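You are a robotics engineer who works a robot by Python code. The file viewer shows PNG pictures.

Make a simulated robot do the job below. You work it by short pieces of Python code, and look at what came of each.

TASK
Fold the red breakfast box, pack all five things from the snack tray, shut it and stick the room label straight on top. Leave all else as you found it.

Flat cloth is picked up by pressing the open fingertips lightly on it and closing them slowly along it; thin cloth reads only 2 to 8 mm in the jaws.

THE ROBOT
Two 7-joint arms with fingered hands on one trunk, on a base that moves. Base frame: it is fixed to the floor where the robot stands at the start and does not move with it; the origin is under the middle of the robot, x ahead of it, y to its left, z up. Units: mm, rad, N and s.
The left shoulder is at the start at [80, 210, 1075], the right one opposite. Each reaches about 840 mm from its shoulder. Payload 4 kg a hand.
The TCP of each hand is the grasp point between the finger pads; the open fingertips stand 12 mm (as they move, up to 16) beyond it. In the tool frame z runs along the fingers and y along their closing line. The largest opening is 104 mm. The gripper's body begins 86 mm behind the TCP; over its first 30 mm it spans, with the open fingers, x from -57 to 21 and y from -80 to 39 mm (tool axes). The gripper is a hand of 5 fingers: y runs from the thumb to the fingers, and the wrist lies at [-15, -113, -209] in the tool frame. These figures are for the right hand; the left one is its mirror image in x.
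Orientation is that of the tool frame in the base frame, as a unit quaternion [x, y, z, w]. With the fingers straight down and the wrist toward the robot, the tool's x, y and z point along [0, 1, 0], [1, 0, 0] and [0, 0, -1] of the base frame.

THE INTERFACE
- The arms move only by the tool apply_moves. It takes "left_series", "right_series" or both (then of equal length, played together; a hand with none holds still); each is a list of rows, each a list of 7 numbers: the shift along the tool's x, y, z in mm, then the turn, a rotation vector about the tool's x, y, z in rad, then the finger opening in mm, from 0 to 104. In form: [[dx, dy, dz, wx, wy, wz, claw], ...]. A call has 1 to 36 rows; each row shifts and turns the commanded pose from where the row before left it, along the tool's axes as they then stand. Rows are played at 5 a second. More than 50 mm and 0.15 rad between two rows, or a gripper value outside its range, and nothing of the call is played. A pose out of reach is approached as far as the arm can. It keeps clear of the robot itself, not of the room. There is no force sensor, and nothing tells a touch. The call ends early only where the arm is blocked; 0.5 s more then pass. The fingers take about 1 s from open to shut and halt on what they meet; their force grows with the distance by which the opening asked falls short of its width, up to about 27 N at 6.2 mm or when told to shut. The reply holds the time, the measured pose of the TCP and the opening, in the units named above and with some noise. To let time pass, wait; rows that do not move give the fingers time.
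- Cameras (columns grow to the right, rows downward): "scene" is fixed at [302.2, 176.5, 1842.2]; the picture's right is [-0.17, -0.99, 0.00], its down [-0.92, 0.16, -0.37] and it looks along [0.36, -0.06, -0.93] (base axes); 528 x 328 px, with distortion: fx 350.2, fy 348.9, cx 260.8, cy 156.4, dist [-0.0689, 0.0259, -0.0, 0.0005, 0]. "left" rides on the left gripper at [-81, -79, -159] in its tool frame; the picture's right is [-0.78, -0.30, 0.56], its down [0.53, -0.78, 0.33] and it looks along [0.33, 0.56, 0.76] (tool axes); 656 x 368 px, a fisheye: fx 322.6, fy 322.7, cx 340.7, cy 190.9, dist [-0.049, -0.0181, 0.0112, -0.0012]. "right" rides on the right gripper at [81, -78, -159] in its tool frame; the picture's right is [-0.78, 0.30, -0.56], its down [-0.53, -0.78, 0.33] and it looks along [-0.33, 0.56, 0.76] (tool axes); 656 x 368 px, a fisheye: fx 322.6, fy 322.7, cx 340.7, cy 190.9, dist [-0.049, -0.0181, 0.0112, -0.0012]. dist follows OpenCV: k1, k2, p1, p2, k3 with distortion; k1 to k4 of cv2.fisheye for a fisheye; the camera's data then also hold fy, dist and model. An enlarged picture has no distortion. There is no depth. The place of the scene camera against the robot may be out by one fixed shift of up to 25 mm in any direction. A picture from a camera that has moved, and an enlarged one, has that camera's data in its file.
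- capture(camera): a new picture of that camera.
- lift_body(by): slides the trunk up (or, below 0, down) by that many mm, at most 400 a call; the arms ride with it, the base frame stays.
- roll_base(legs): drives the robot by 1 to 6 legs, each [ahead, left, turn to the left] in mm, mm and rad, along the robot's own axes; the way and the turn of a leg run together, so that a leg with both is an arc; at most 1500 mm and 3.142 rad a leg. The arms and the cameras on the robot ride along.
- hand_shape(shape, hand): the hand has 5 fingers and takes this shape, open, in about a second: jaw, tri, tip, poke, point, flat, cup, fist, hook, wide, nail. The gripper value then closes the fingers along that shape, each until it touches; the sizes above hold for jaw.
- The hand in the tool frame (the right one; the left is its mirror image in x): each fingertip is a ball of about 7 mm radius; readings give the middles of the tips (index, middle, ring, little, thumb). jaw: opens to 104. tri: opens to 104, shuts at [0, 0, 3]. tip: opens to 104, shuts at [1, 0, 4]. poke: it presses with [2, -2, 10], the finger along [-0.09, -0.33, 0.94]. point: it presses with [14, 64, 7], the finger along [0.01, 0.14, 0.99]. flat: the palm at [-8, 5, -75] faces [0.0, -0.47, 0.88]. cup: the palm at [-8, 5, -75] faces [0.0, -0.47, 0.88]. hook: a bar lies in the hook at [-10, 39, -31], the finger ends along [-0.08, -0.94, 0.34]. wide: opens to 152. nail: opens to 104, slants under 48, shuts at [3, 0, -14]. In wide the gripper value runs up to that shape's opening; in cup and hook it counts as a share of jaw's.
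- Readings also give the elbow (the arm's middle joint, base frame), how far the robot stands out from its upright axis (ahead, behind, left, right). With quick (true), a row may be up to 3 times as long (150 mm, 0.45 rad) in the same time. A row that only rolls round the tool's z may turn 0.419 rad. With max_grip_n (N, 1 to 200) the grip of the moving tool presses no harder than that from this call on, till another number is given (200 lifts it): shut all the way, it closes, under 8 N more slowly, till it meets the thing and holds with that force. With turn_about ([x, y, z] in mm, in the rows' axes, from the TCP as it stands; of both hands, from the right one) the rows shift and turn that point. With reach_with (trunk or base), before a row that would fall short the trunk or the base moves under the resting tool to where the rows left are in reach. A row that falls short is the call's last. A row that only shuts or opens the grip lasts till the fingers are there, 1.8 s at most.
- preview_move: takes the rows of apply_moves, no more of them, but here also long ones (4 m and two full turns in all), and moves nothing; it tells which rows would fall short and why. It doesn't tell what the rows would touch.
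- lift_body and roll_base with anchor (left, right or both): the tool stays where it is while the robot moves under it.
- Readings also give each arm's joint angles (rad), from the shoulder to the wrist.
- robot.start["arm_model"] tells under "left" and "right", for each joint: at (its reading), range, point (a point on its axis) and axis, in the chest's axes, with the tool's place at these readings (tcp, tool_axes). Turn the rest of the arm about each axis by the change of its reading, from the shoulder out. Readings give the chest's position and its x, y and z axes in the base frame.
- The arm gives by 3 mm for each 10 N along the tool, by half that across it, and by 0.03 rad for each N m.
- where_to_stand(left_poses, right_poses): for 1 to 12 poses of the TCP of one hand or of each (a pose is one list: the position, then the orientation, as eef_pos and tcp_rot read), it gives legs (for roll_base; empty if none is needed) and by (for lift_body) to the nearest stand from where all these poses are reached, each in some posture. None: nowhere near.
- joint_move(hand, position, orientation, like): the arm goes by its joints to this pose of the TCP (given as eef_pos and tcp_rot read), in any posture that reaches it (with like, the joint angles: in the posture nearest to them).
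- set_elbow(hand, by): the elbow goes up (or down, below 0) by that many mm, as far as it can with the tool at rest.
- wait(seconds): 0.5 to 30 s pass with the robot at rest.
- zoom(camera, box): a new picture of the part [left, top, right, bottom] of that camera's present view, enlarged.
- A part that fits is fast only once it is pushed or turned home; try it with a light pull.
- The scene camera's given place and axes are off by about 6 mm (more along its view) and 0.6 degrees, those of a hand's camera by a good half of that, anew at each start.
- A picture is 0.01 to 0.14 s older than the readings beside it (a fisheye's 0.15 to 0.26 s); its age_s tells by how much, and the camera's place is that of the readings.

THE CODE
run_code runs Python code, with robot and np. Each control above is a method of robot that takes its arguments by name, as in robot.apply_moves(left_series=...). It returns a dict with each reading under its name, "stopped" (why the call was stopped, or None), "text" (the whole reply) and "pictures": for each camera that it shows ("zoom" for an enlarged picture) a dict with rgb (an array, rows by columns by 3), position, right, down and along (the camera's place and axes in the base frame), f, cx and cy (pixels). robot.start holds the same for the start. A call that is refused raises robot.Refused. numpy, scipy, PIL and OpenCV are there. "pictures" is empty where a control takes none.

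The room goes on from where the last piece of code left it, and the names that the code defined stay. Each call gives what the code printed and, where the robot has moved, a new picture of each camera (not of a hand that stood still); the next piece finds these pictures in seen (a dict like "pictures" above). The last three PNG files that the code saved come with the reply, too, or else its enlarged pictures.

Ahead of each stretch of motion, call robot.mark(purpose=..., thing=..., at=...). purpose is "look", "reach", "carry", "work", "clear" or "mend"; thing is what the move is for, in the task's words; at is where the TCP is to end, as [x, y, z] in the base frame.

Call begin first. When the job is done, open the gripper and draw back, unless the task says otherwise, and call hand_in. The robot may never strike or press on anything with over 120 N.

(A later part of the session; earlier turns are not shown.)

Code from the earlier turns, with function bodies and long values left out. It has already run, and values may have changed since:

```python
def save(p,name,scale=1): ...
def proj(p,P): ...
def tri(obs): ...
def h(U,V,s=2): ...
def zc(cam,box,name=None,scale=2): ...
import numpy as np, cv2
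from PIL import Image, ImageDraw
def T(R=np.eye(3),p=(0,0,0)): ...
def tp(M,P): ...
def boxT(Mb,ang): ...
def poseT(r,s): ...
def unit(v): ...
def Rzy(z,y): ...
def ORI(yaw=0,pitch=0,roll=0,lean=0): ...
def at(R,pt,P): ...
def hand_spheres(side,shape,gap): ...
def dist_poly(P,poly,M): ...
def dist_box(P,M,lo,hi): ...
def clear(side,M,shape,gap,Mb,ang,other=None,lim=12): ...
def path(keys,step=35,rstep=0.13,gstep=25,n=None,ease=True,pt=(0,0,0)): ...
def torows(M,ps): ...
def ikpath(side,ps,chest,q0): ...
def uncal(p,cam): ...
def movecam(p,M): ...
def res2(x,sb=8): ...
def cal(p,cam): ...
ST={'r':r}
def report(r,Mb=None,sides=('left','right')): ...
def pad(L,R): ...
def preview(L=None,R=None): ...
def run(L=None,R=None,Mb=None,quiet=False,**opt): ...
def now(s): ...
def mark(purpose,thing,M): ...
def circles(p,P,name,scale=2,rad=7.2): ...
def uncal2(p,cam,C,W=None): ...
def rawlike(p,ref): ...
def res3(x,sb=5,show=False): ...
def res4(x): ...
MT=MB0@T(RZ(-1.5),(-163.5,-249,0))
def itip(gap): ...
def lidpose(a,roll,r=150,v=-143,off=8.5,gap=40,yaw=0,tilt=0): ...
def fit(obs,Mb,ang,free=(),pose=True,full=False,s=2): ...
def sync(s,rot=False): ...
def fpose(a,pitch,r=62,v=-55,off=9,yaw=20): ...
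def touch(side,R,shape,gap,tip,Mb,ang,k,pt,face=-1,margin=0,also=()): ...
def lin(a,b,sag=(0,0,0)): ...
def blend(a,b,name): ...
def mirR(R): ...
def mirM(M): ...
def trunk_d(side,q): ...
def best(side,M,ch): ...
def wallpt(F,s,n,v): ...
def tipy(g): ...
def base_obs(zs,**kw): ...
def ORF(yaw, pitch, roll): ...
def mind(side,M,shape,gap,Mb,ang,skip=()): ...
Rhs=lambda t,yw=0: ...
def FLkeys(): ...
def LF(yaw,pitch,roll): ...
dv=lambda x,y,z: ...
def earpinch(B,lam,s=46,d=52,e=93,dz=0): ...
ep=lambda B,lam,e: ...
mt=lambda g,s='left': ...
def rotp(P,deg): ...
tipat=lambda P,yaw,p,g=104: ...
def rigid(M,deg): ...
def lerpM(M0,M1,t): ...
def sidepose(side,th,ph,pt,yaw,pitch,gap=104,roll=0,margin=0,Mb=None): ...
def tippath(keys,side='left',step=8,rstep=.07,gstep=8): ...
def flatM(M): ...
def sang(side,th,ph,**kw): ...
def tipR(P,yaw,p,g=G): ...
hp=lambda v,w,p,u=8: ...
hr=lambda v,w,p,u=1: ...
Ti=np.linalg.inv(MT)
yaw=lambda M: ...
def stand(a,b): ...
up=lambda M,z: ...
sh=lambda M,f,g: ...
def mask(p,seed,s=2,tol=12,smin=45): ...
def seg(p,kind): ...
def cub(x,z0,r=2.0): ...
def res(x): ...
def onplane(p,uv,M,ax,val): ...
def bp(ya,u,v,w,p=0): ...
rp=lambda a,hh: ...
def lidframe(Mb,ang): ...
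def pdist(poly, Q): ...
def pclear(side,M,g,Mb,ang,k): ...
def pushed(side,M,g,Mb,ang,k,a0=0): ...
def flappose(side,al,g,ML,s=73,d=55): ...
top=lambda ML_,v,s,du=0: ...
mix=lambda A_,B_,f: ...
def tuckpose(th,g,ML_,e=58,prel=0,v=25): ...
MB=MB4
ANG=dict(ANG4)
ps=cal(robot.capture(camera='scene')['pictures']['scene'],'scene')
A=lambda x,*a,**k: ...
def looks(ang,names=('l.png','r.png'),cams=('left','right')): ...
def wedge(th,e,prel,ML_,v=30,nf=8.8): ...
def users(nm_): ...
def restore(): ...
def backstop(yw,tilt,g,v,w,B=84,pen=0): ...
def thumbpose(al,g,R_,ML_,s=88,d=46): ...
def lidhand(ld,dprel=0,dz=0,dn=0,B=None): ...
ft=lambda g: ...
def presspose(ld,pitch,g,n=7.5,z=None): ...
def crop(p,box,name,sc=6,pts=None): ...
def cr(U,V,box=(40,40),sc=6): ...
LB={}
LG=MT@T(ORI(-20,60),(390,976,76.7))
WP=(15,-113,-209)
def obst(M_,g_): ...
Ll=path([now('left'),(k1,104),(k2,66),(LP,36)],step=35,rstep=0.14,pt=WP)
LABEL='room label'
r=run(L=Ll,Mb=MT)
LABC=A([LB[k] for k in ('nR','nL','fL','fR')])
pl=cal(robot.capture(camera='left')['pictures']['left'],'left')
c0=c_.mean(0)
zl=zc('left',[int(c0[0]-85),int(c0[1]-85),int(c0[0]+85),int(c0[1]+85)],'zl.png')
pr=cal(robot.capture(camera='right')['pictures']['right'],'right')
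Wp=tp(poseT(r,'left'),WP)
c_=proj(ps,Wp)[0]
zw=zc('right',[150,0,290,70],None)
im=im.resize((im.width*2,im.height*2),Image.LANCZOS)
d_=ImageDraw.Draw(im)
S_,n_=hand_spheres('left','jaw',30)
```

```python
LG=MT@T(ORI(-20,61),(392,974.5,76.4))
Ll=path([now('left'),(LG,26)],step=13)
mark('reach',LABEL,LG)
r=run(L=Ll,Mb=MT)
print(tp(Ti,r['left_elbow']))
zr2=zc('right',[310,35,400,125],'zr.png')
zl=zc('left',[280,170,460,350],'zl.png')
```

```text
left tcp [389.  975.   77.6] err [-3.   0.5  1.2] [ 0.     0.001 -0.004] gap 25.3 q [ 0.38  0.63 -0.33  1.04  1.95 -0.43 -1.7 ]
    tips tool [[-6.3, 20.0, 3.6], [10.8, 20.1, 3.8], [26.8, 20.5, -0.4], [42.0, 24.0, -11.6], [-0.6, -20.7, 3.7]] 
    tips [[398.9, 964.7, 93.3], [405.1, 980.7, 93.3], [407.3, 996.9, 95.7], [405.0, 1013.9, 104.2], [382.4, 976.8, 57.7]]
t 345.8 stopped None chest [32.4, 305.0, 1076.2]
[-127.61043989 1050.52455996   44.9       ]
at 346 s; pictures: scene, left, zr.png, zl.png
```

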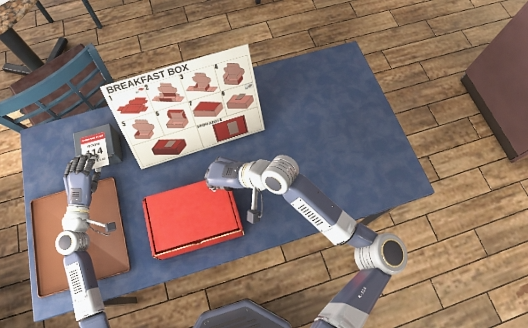

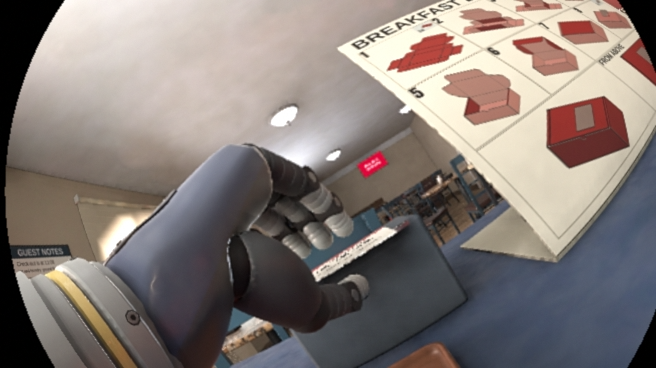

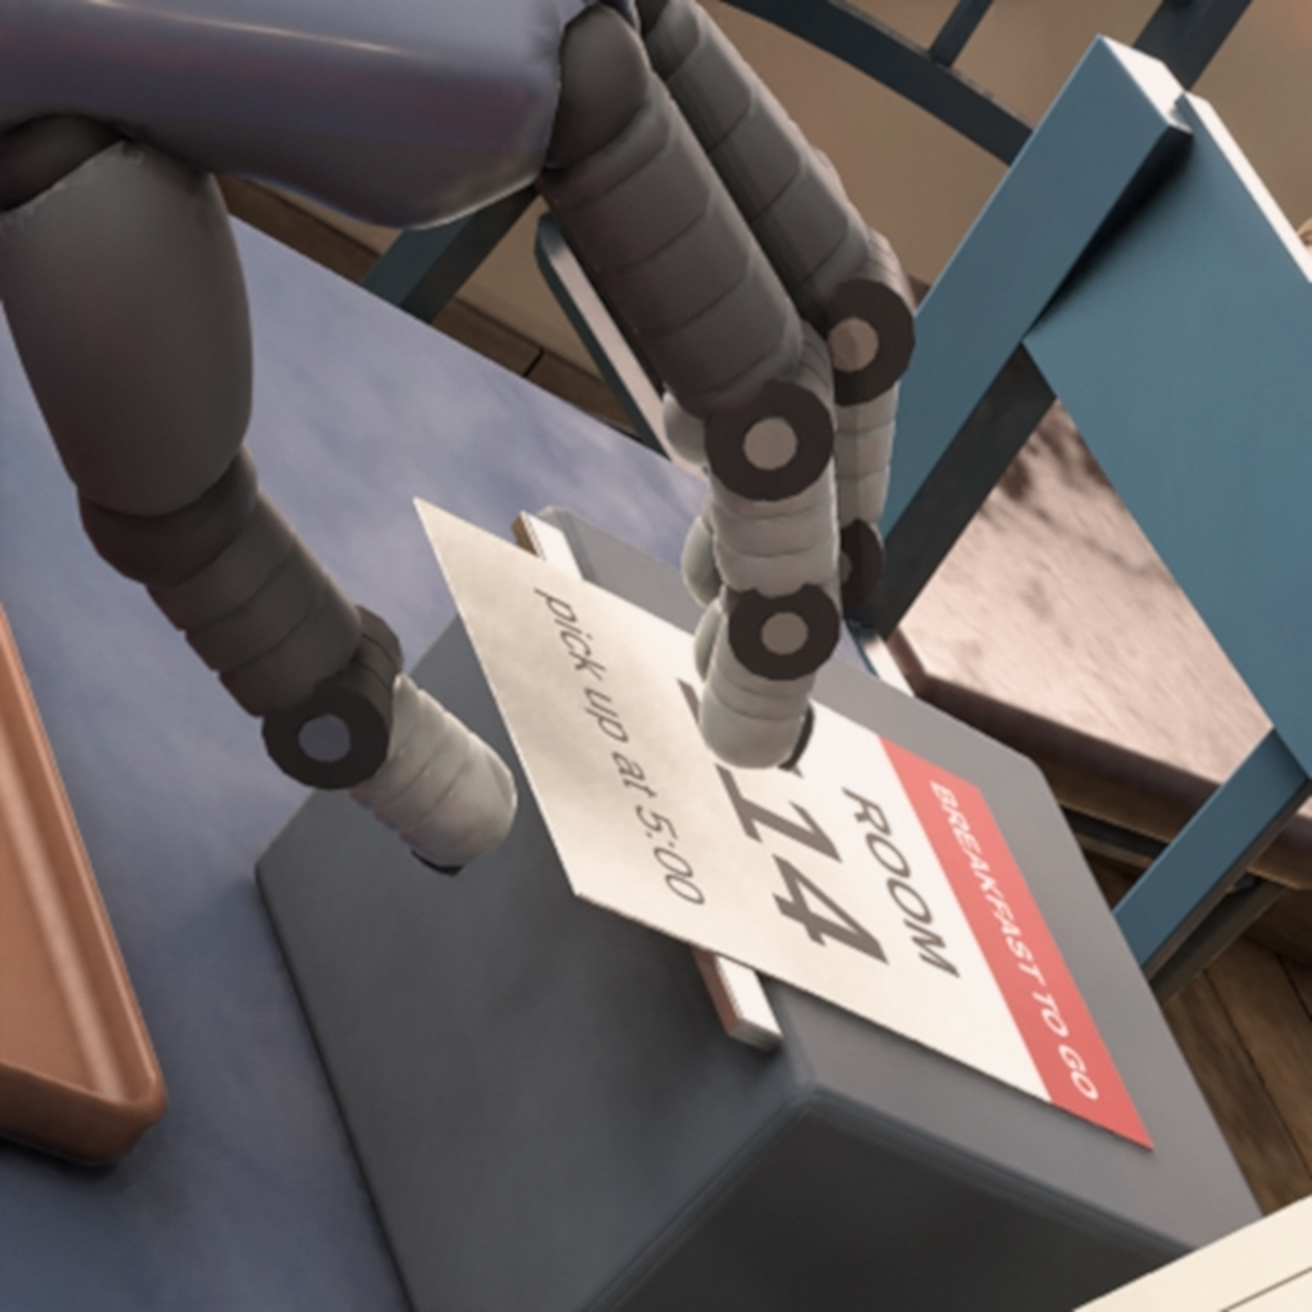

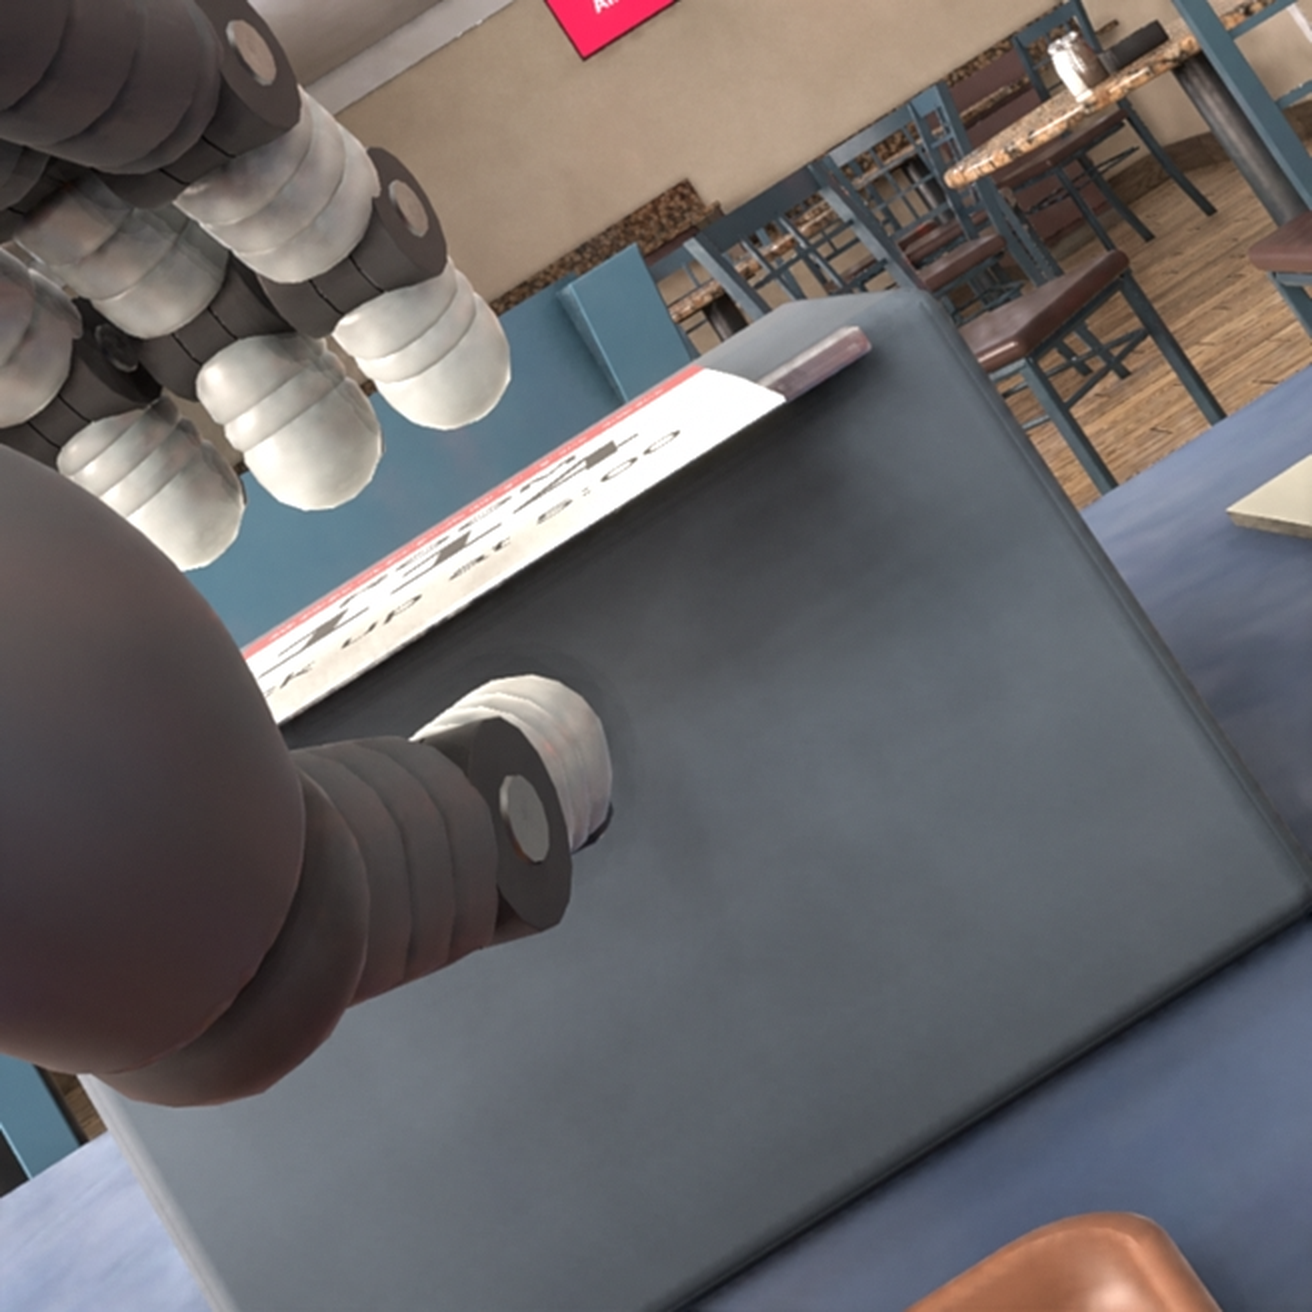

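```python
r=run(L=[(LG,0)],Mb=MT,max_grip_n=9)
zr2=zc('right',[310,35,400,125],'zr.png')
zl=zc('left',[280,170,460,350],'zl.png')
```

```text
left tcp [389.3 974.3  79.2] err [-2.7 -0.2  2.8] [ 0.003 -0.    -0.004] gap 0.0 q [ 0.37  0.63 -0.33  1.04  1.95 -0.43 -1.71]
    tips tool [[-5.9, 7.0, 3.7], [10.5, 6.2, 4.8], [28.3, 3.0, 1.4], [42.8, 1.5, -11.9], [0.0, -6.1, 3.4]] 
    tips [[393.4, 966.5, 83.5], [399.6, 981.7, 82.3], [401.5, 999.9, 81.2], [394.9, 1017.8, 86.4], [389.3, 974.3, 72.2]]
t 347.7 stopped None chest [32.2, 304.9, 1076.2]
at 348 s; pictures: scene, left, zr.png, zl.png
```

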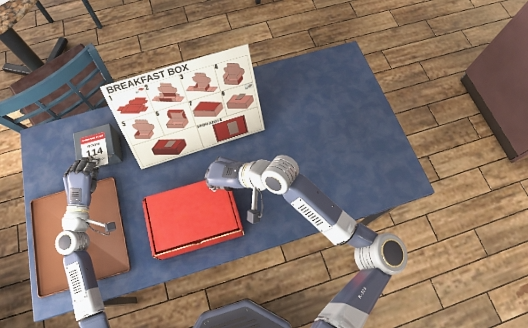

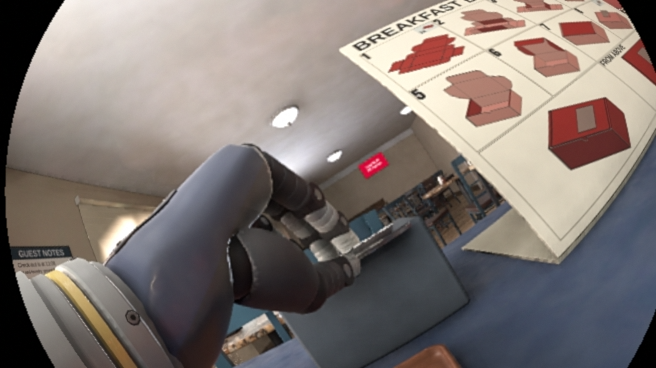

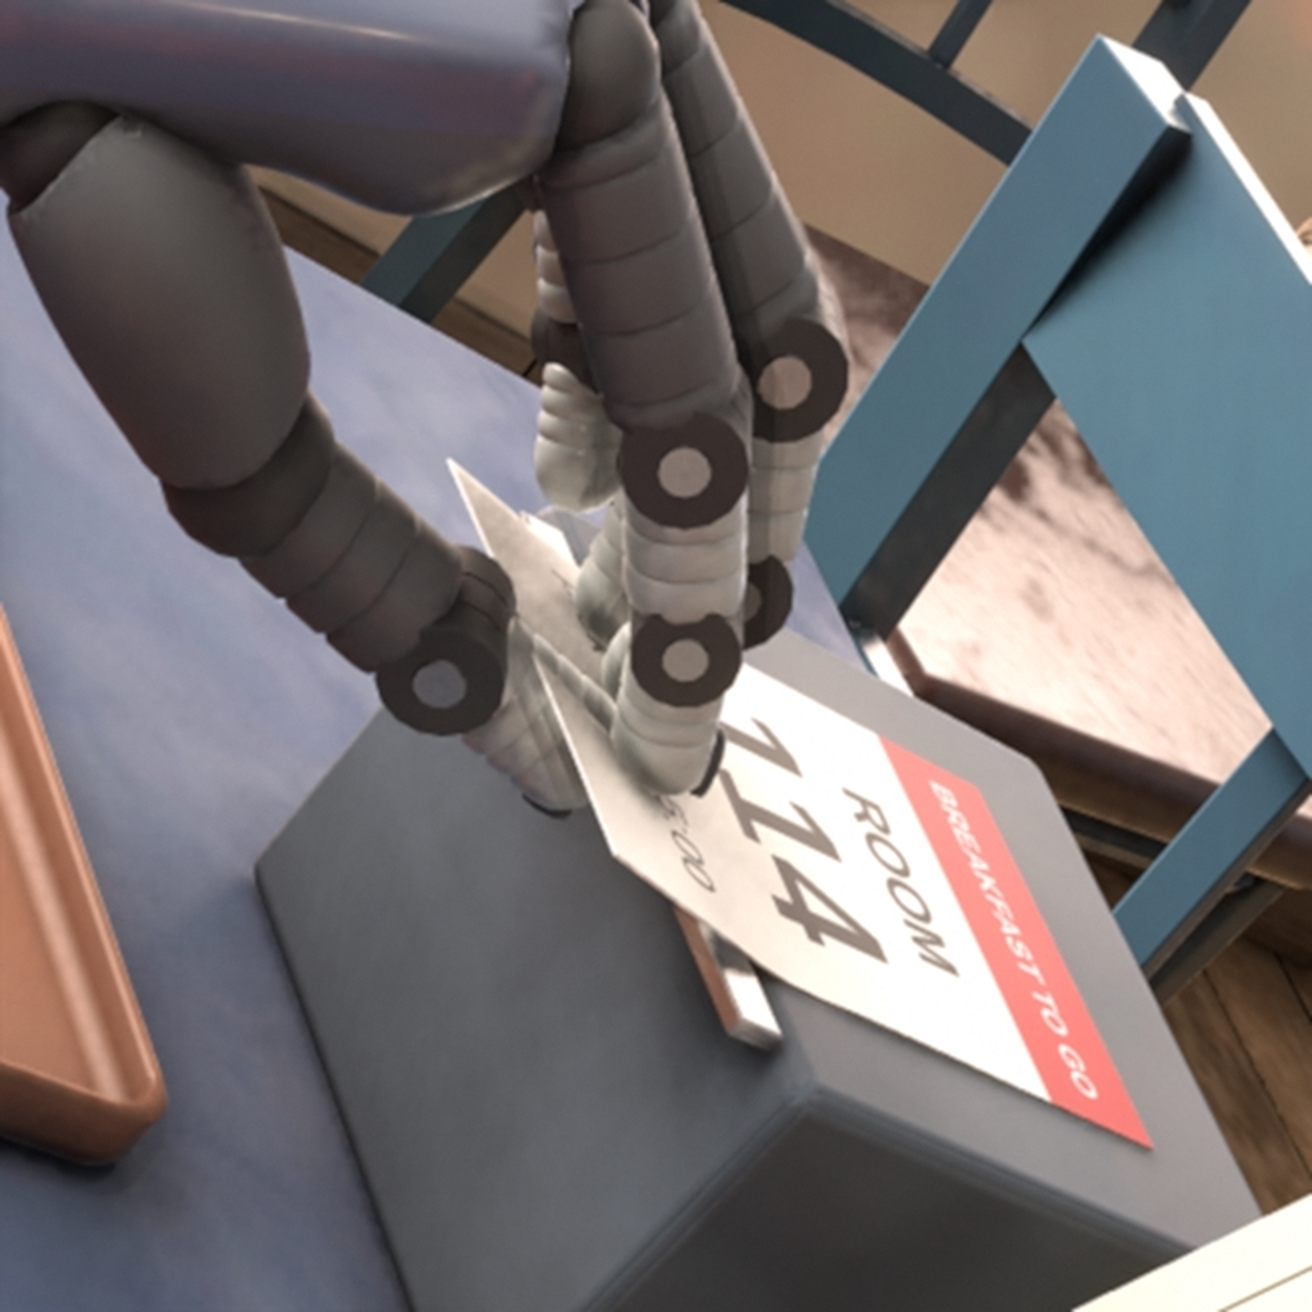

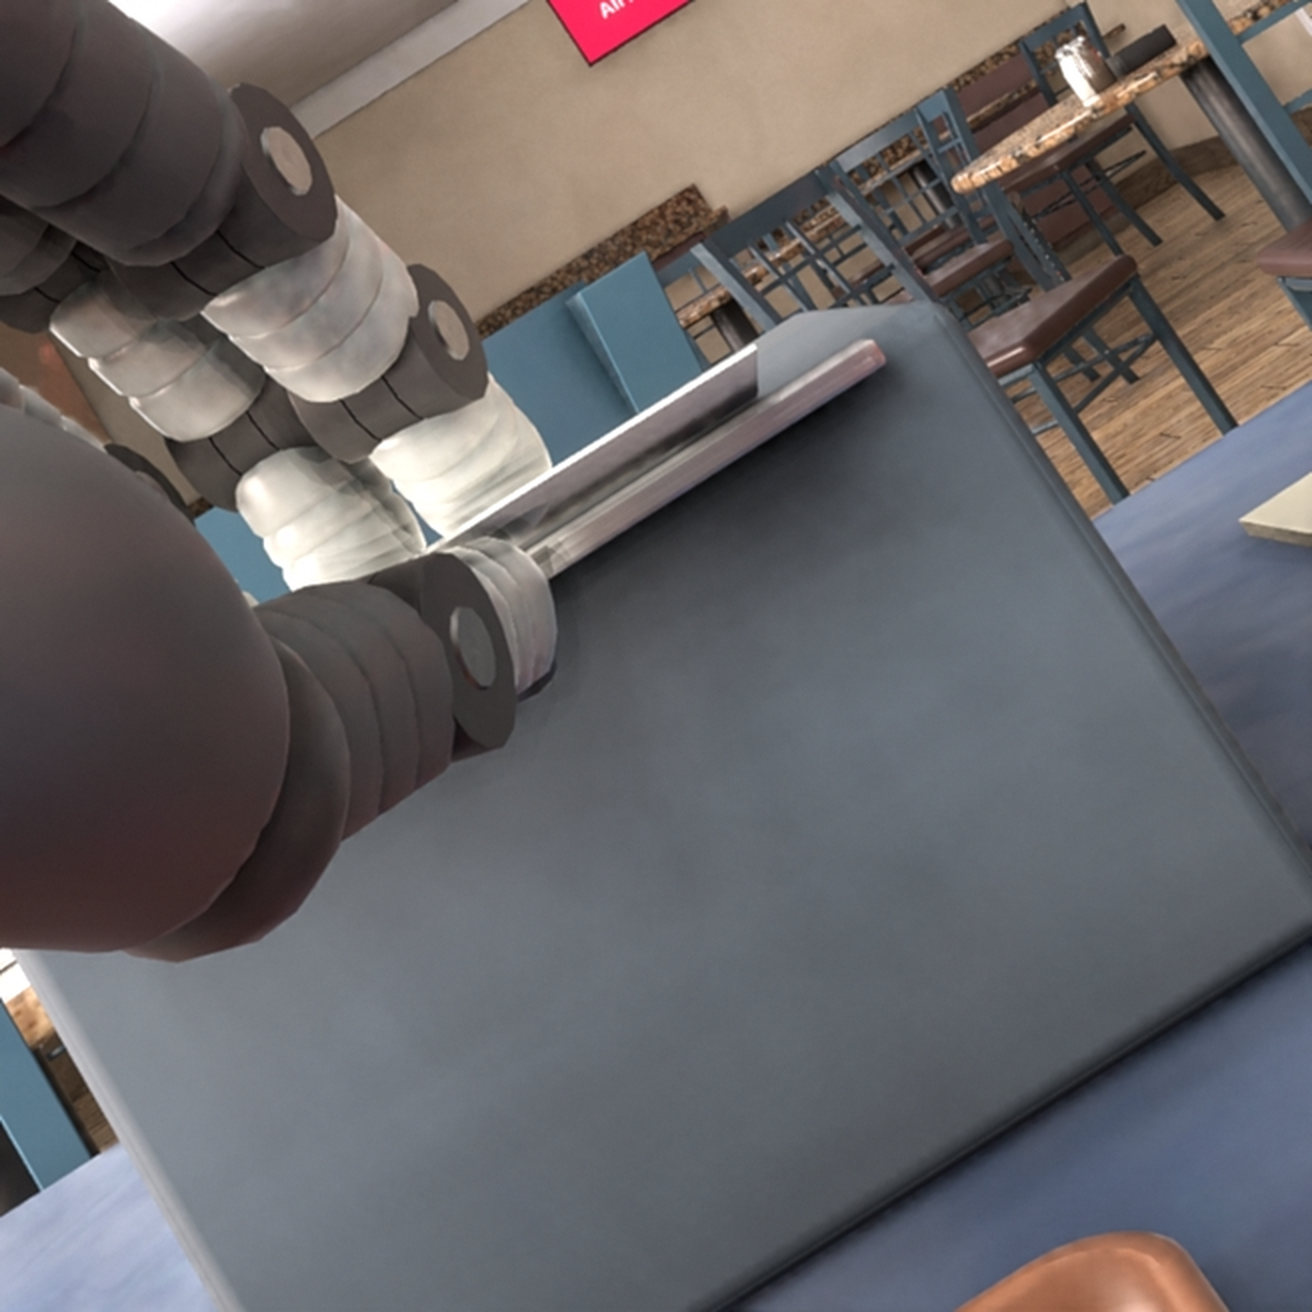

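```python
def lg(da,dh,db=0,pitch=61,yw=-20): return MT@T(ORI(yw,pitch),(392+da,974.5+db,76.4+dh))
Ll=path([now('left'),(lg(1,8),0),(lg(4,18),0),(lg(8,29),0)],step=5)
mark('work',LABEL,Ll[-1][0])
r=run(L=Ll,Mb=MT)
zr2=zc('right',[310,25,410,125],'zr.png')
zl=zc('left',[280,170,460,350],'zl.png')
```

```text
left tcp [398.1 976.1 106.3] err [-1.9  1.6  0.9] [ 0.     0.004 -0.003] gap 0.0 q [ 0.42  0.69 -0.42  1.06  1.88 -0.38 -1.57]
    tips tool [[-5.8, 5.5, 4.7], [10.1, 4.9, 3.4], [27.4, -0.5, -0.3], [42.8, 1.5, -11.9], [-1.1, -4.5, 1.8]] 
    tips [[402.4, 968.3, 108.8], [406.6, 983.7, 108.9], [407.0, 1002.0, 106.0], [403.7, 1019.6, 113.4], [397.1, 975.2, 101.5]]
t 349.7 stopped None chest [32.5, 305.1, 1076.1]
at 350 s; pictures: scene, left, zr.png, zl.png
```

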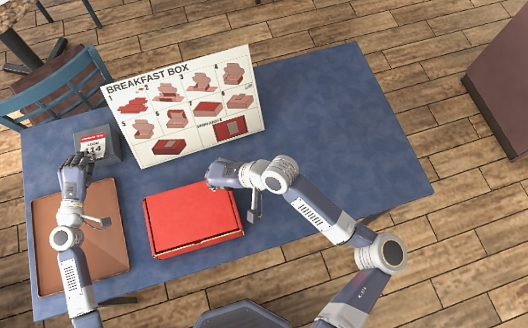

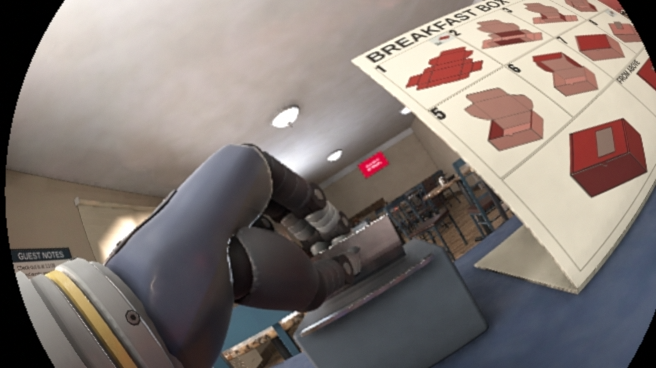

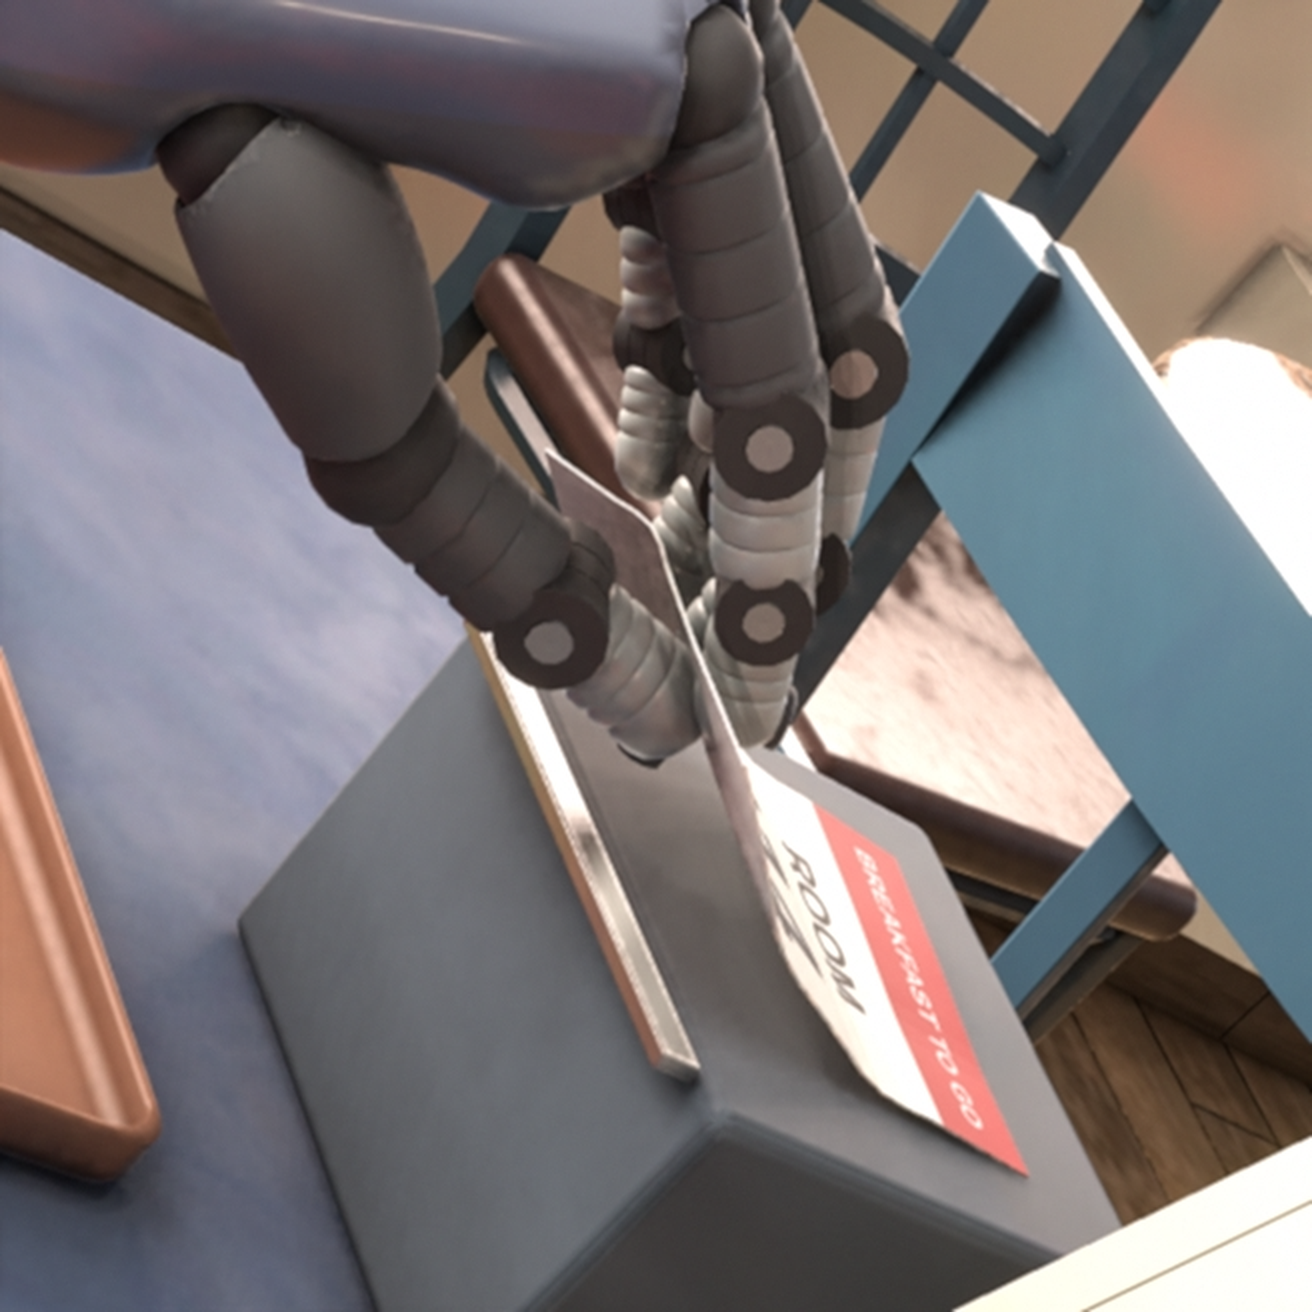

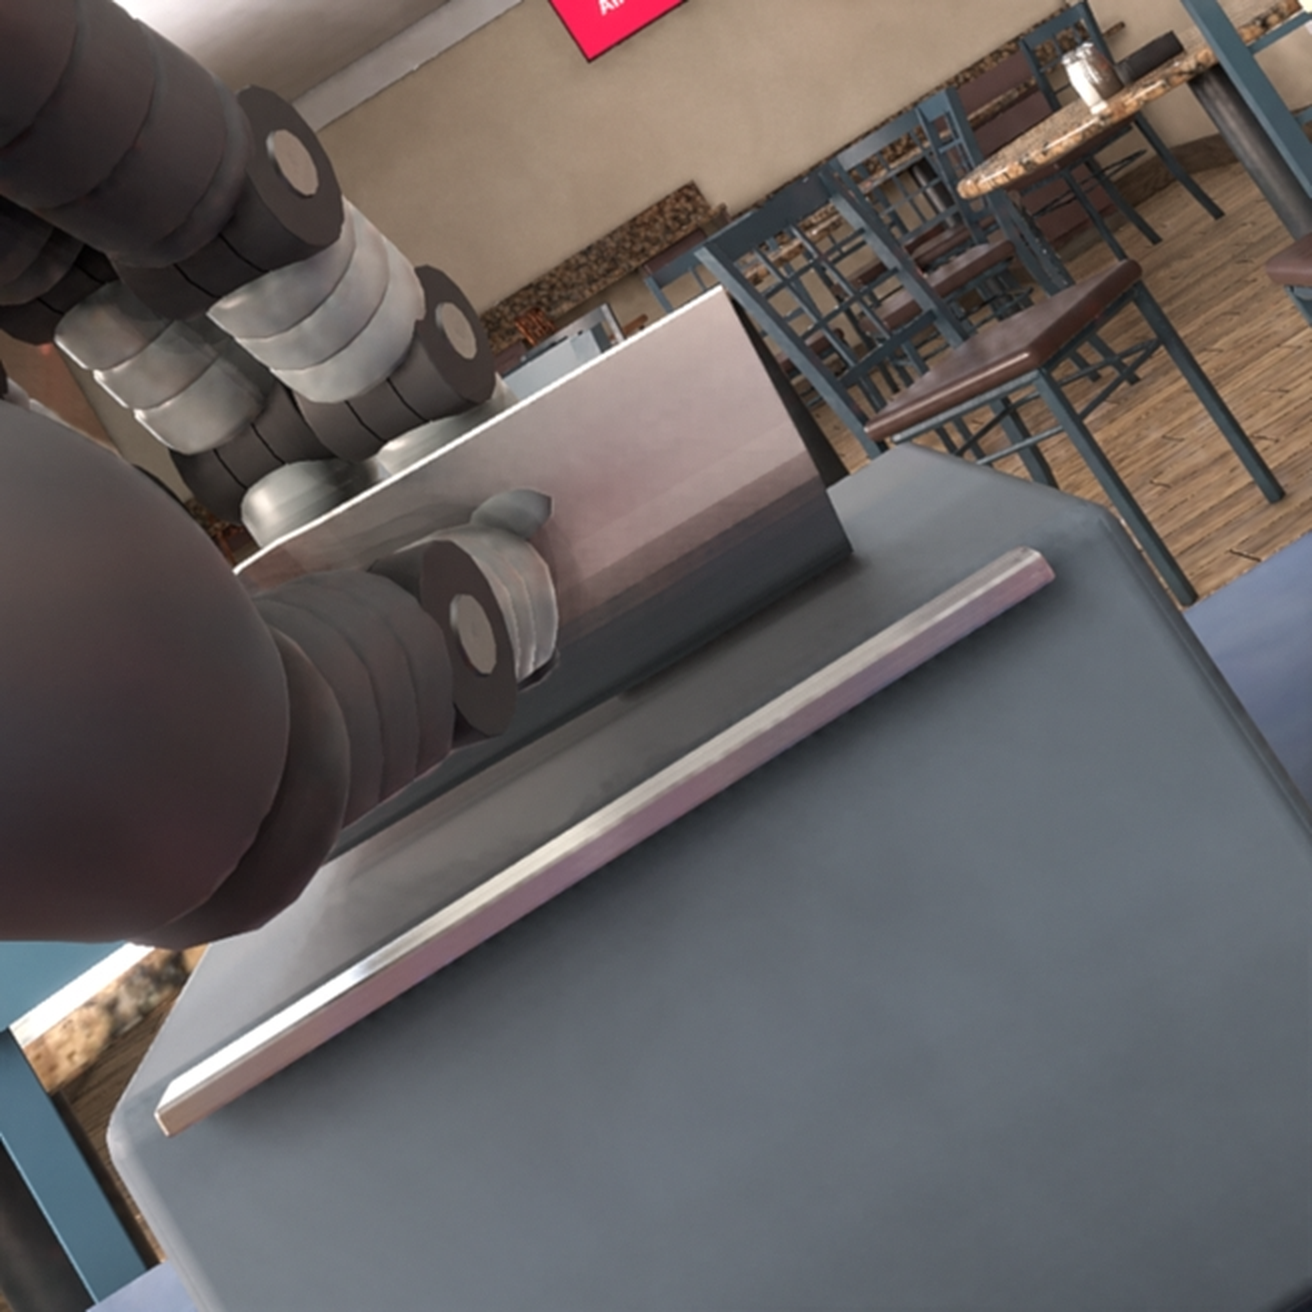

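```python
Ll=path([now('left'),(lg(13,42),0),(lg(17,56,pitch=63),0),(lg(17,72,pitch=66),0),(lg(10,92,pitch=70),0)],step=7)
print(len(Ll))
mark('work',LABEL,Ll[-1][0])
r=run(L=Ll,Mb=MT)
zr2=zc('right',[320,0,450,130],'zr.png')
zl=zc('left',[270,160,470,360],'zl.png')
```

```text
11
left tcp [400.6 975.1 167.7] err [-1.4  0.6 -0.7] [ 0.003  0.001 -0.003] gap 0.0 q [ 0.34  0.71 -0.28  1.09  2.03 -0.42 -1.74]
    tips tool [[-5.8, 5.5, 4.7], [10.1, 4.9, 3.4], [27.4, -0.5, -0.3], [42.8, 1.5, -11.9], [-0.9, -4.7, 3.0]] 
    tips [[404.5, 967.5, 171.2], [408.6, 982.9, 171.2], [409.6, 1001.0, 167.4], [405.3, 1019.0, 173.3], [401.4, 973.9, 162.3]]
t 352.2 stopped None chest [32.5, 304.9, 1076.7]
at 352 s; pictures: scene, left, zr.png, zl.png
```

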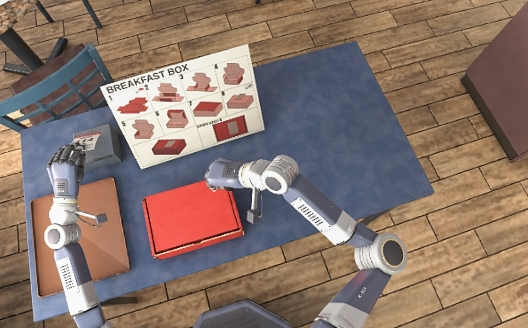

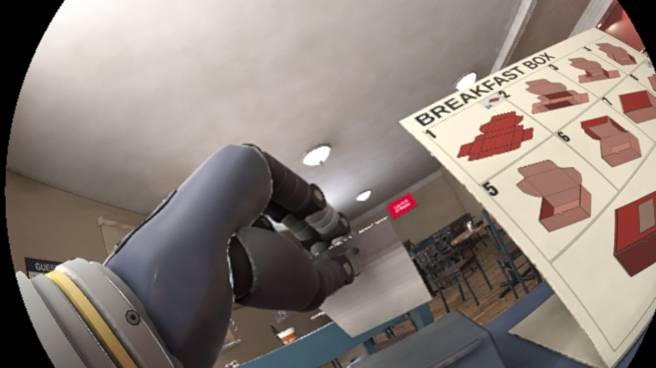

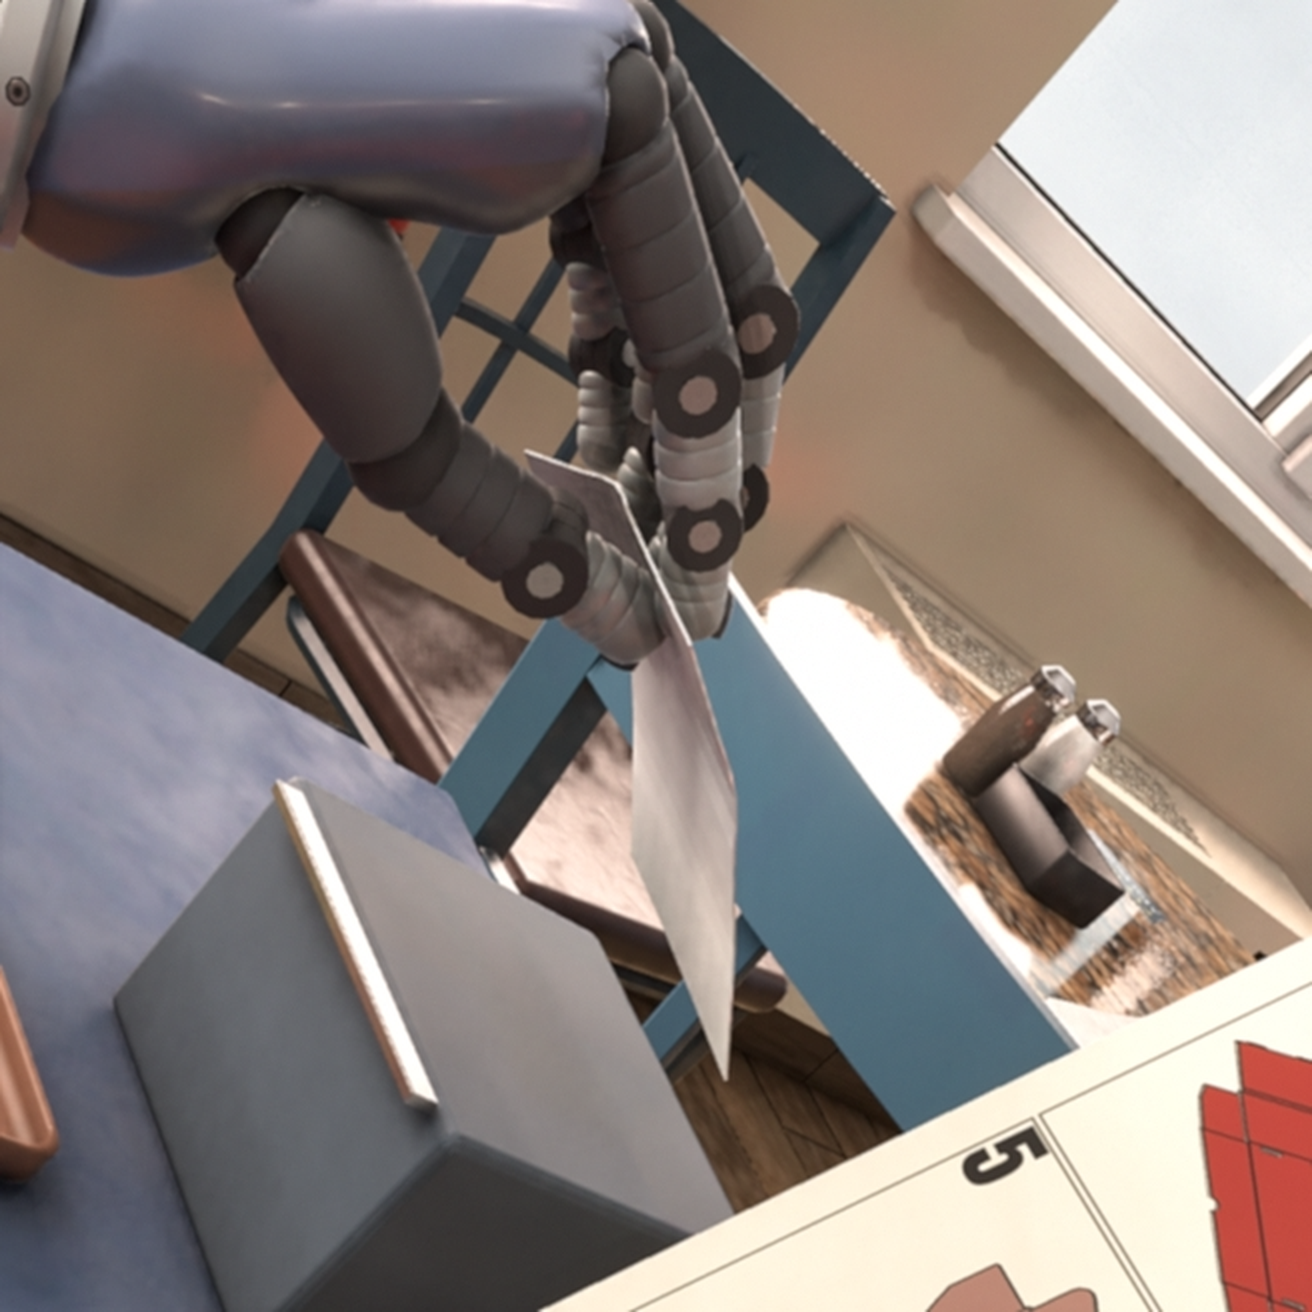

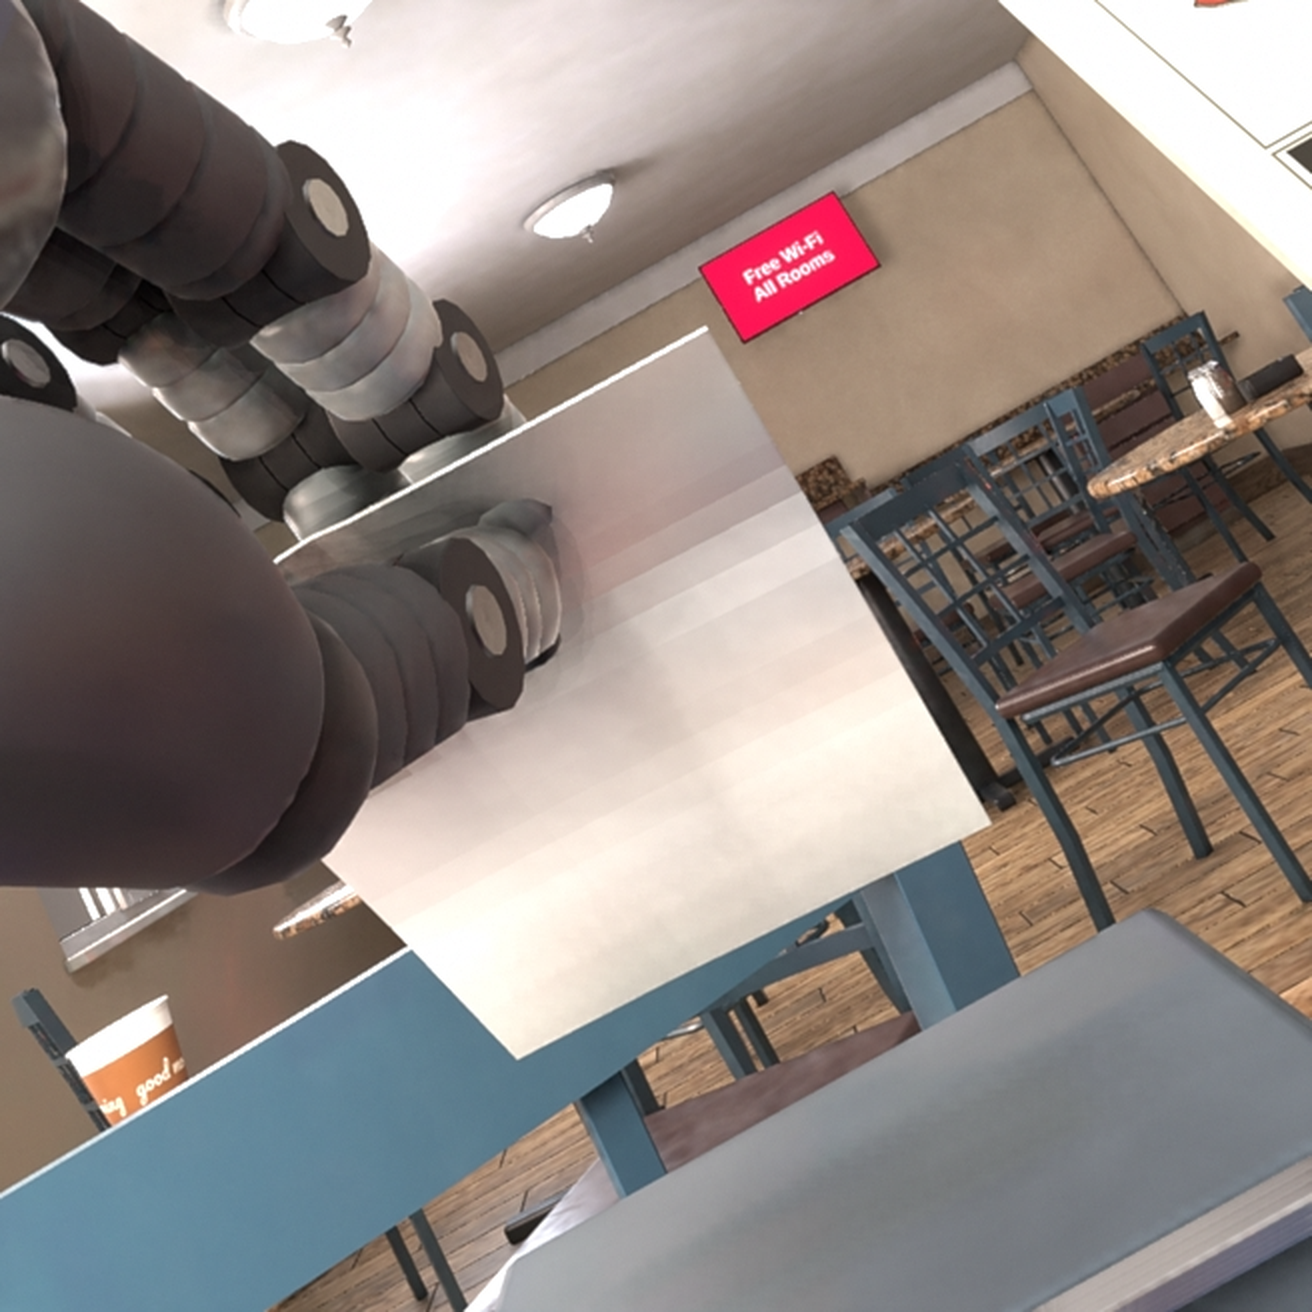

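```python
c_=proj(ps,tp(MT,(430,975,140)))[0]
zs=zc('scene',[int(c_[0]-36),int(c_[1]-30),int(c_[0]+36),int(c_[1]+30)],'s.png')
def tr(o):
    x=tri(o);x=x[0] if isinstance(x,tuple) else x
    return x,[np.round((proj(p_,x)[0]-A([u_,v_]))/p_['f']*np.linalg.norm(x-p_['position']),1).tolist() for p_,u_,v_ in o]
Ml=poseT(ST['r'],'left');H={}
for k,o in {'fR':[(zr2,*h(726,1080)),(zl,*h(989,823))],'fL':[(zr2,*h(633,855)),(zl,*h(520,1058))],'nR':[(zr2,*h(690,645)),(zl,*h(707,327))]}.items():
    x,e=tr(o);H[k]=x;print(k,tp(Ti,x).round(1),'tool',tp(np.linalg.inv(Ml),x).round(1),e,((proj(zs,x)[0]+.5)*2).round(0))
print(np.linalg.norm(H['fR']-H['fL']),np.linalg.norm(H['fR']-H['nR']))
```

```text
fR [473.3 934.6 103.2] tool [-13.2 -32.3  99.4] [[0.3, -0.3], [0.3, 0.4]] [722. 211.]
fL [ 479.3 1009.1  105.6] tool [ 58.8 -37.   79.8] [[0.1, -0.2], [0.1, 0.2]] [446. 262.]
nR [383.4 940.6 171.8] tool [-38.3   2.5  -5.4] [[0.2, -0.4], [0.3, 0.2]] [638. 403.]
74.75117281171985 113.22756476804156
at 352 s; pictures: s.png
```

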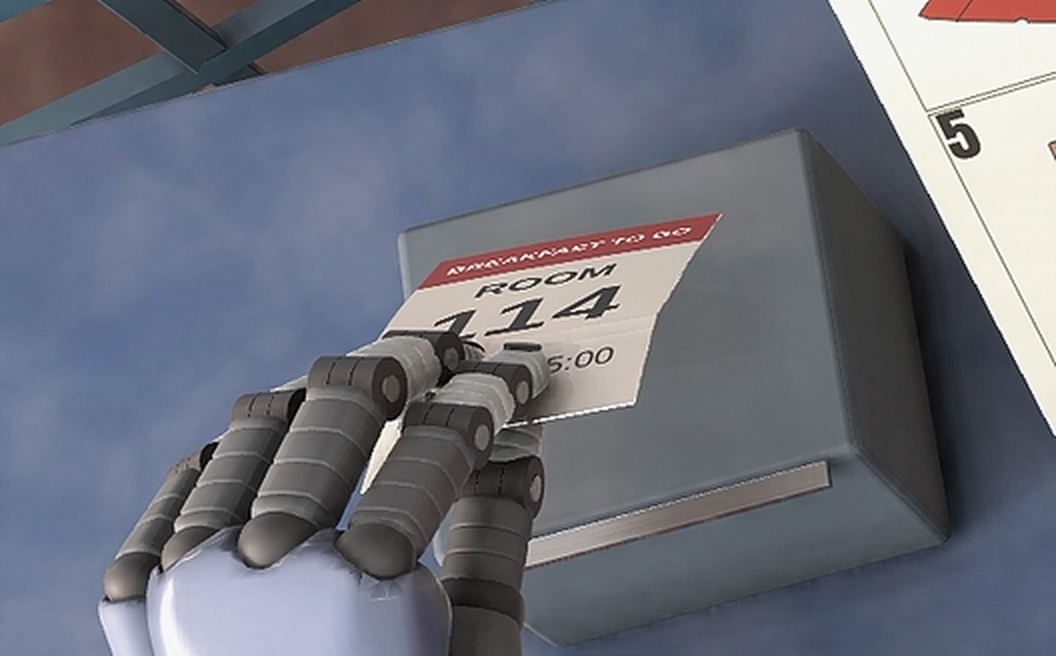

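```python
zsb=zc('scene',[138,172,250,262],'s.png')
zrb=zc('right',[90,30,390,360],'r.png')
Ts=boxT(MB,ANG);LC=tp(Ts['lid'],A([(321.9,114.7,0),(321.9,-114.7,0),(162.7,-114.7,0),(162.7,114.7,0)]))
print(tp(np.linalg.inv(MB),LC).round(1))
for p_ in (zsb,zrb): print(((proj(p_,LC)+.5)*2-.5).round(0).tolist())
```

```text
[[ -69.6  114.7   84. ]
 [ -69.6 -114.7   84. ]
 [  89.6 -114.7   84.2]
 [  89.6  114.7   84.2]]
[[258.0, 569.0], [849.0, 397.0], [748.0, 21.0], [187.0, 173.0]]
[[548.0, 254.0], [464.0, 1038.0], [1111.0, 937.0], [972.0, 413.0]]
at 352 s; pictures: s.png, r.png
```

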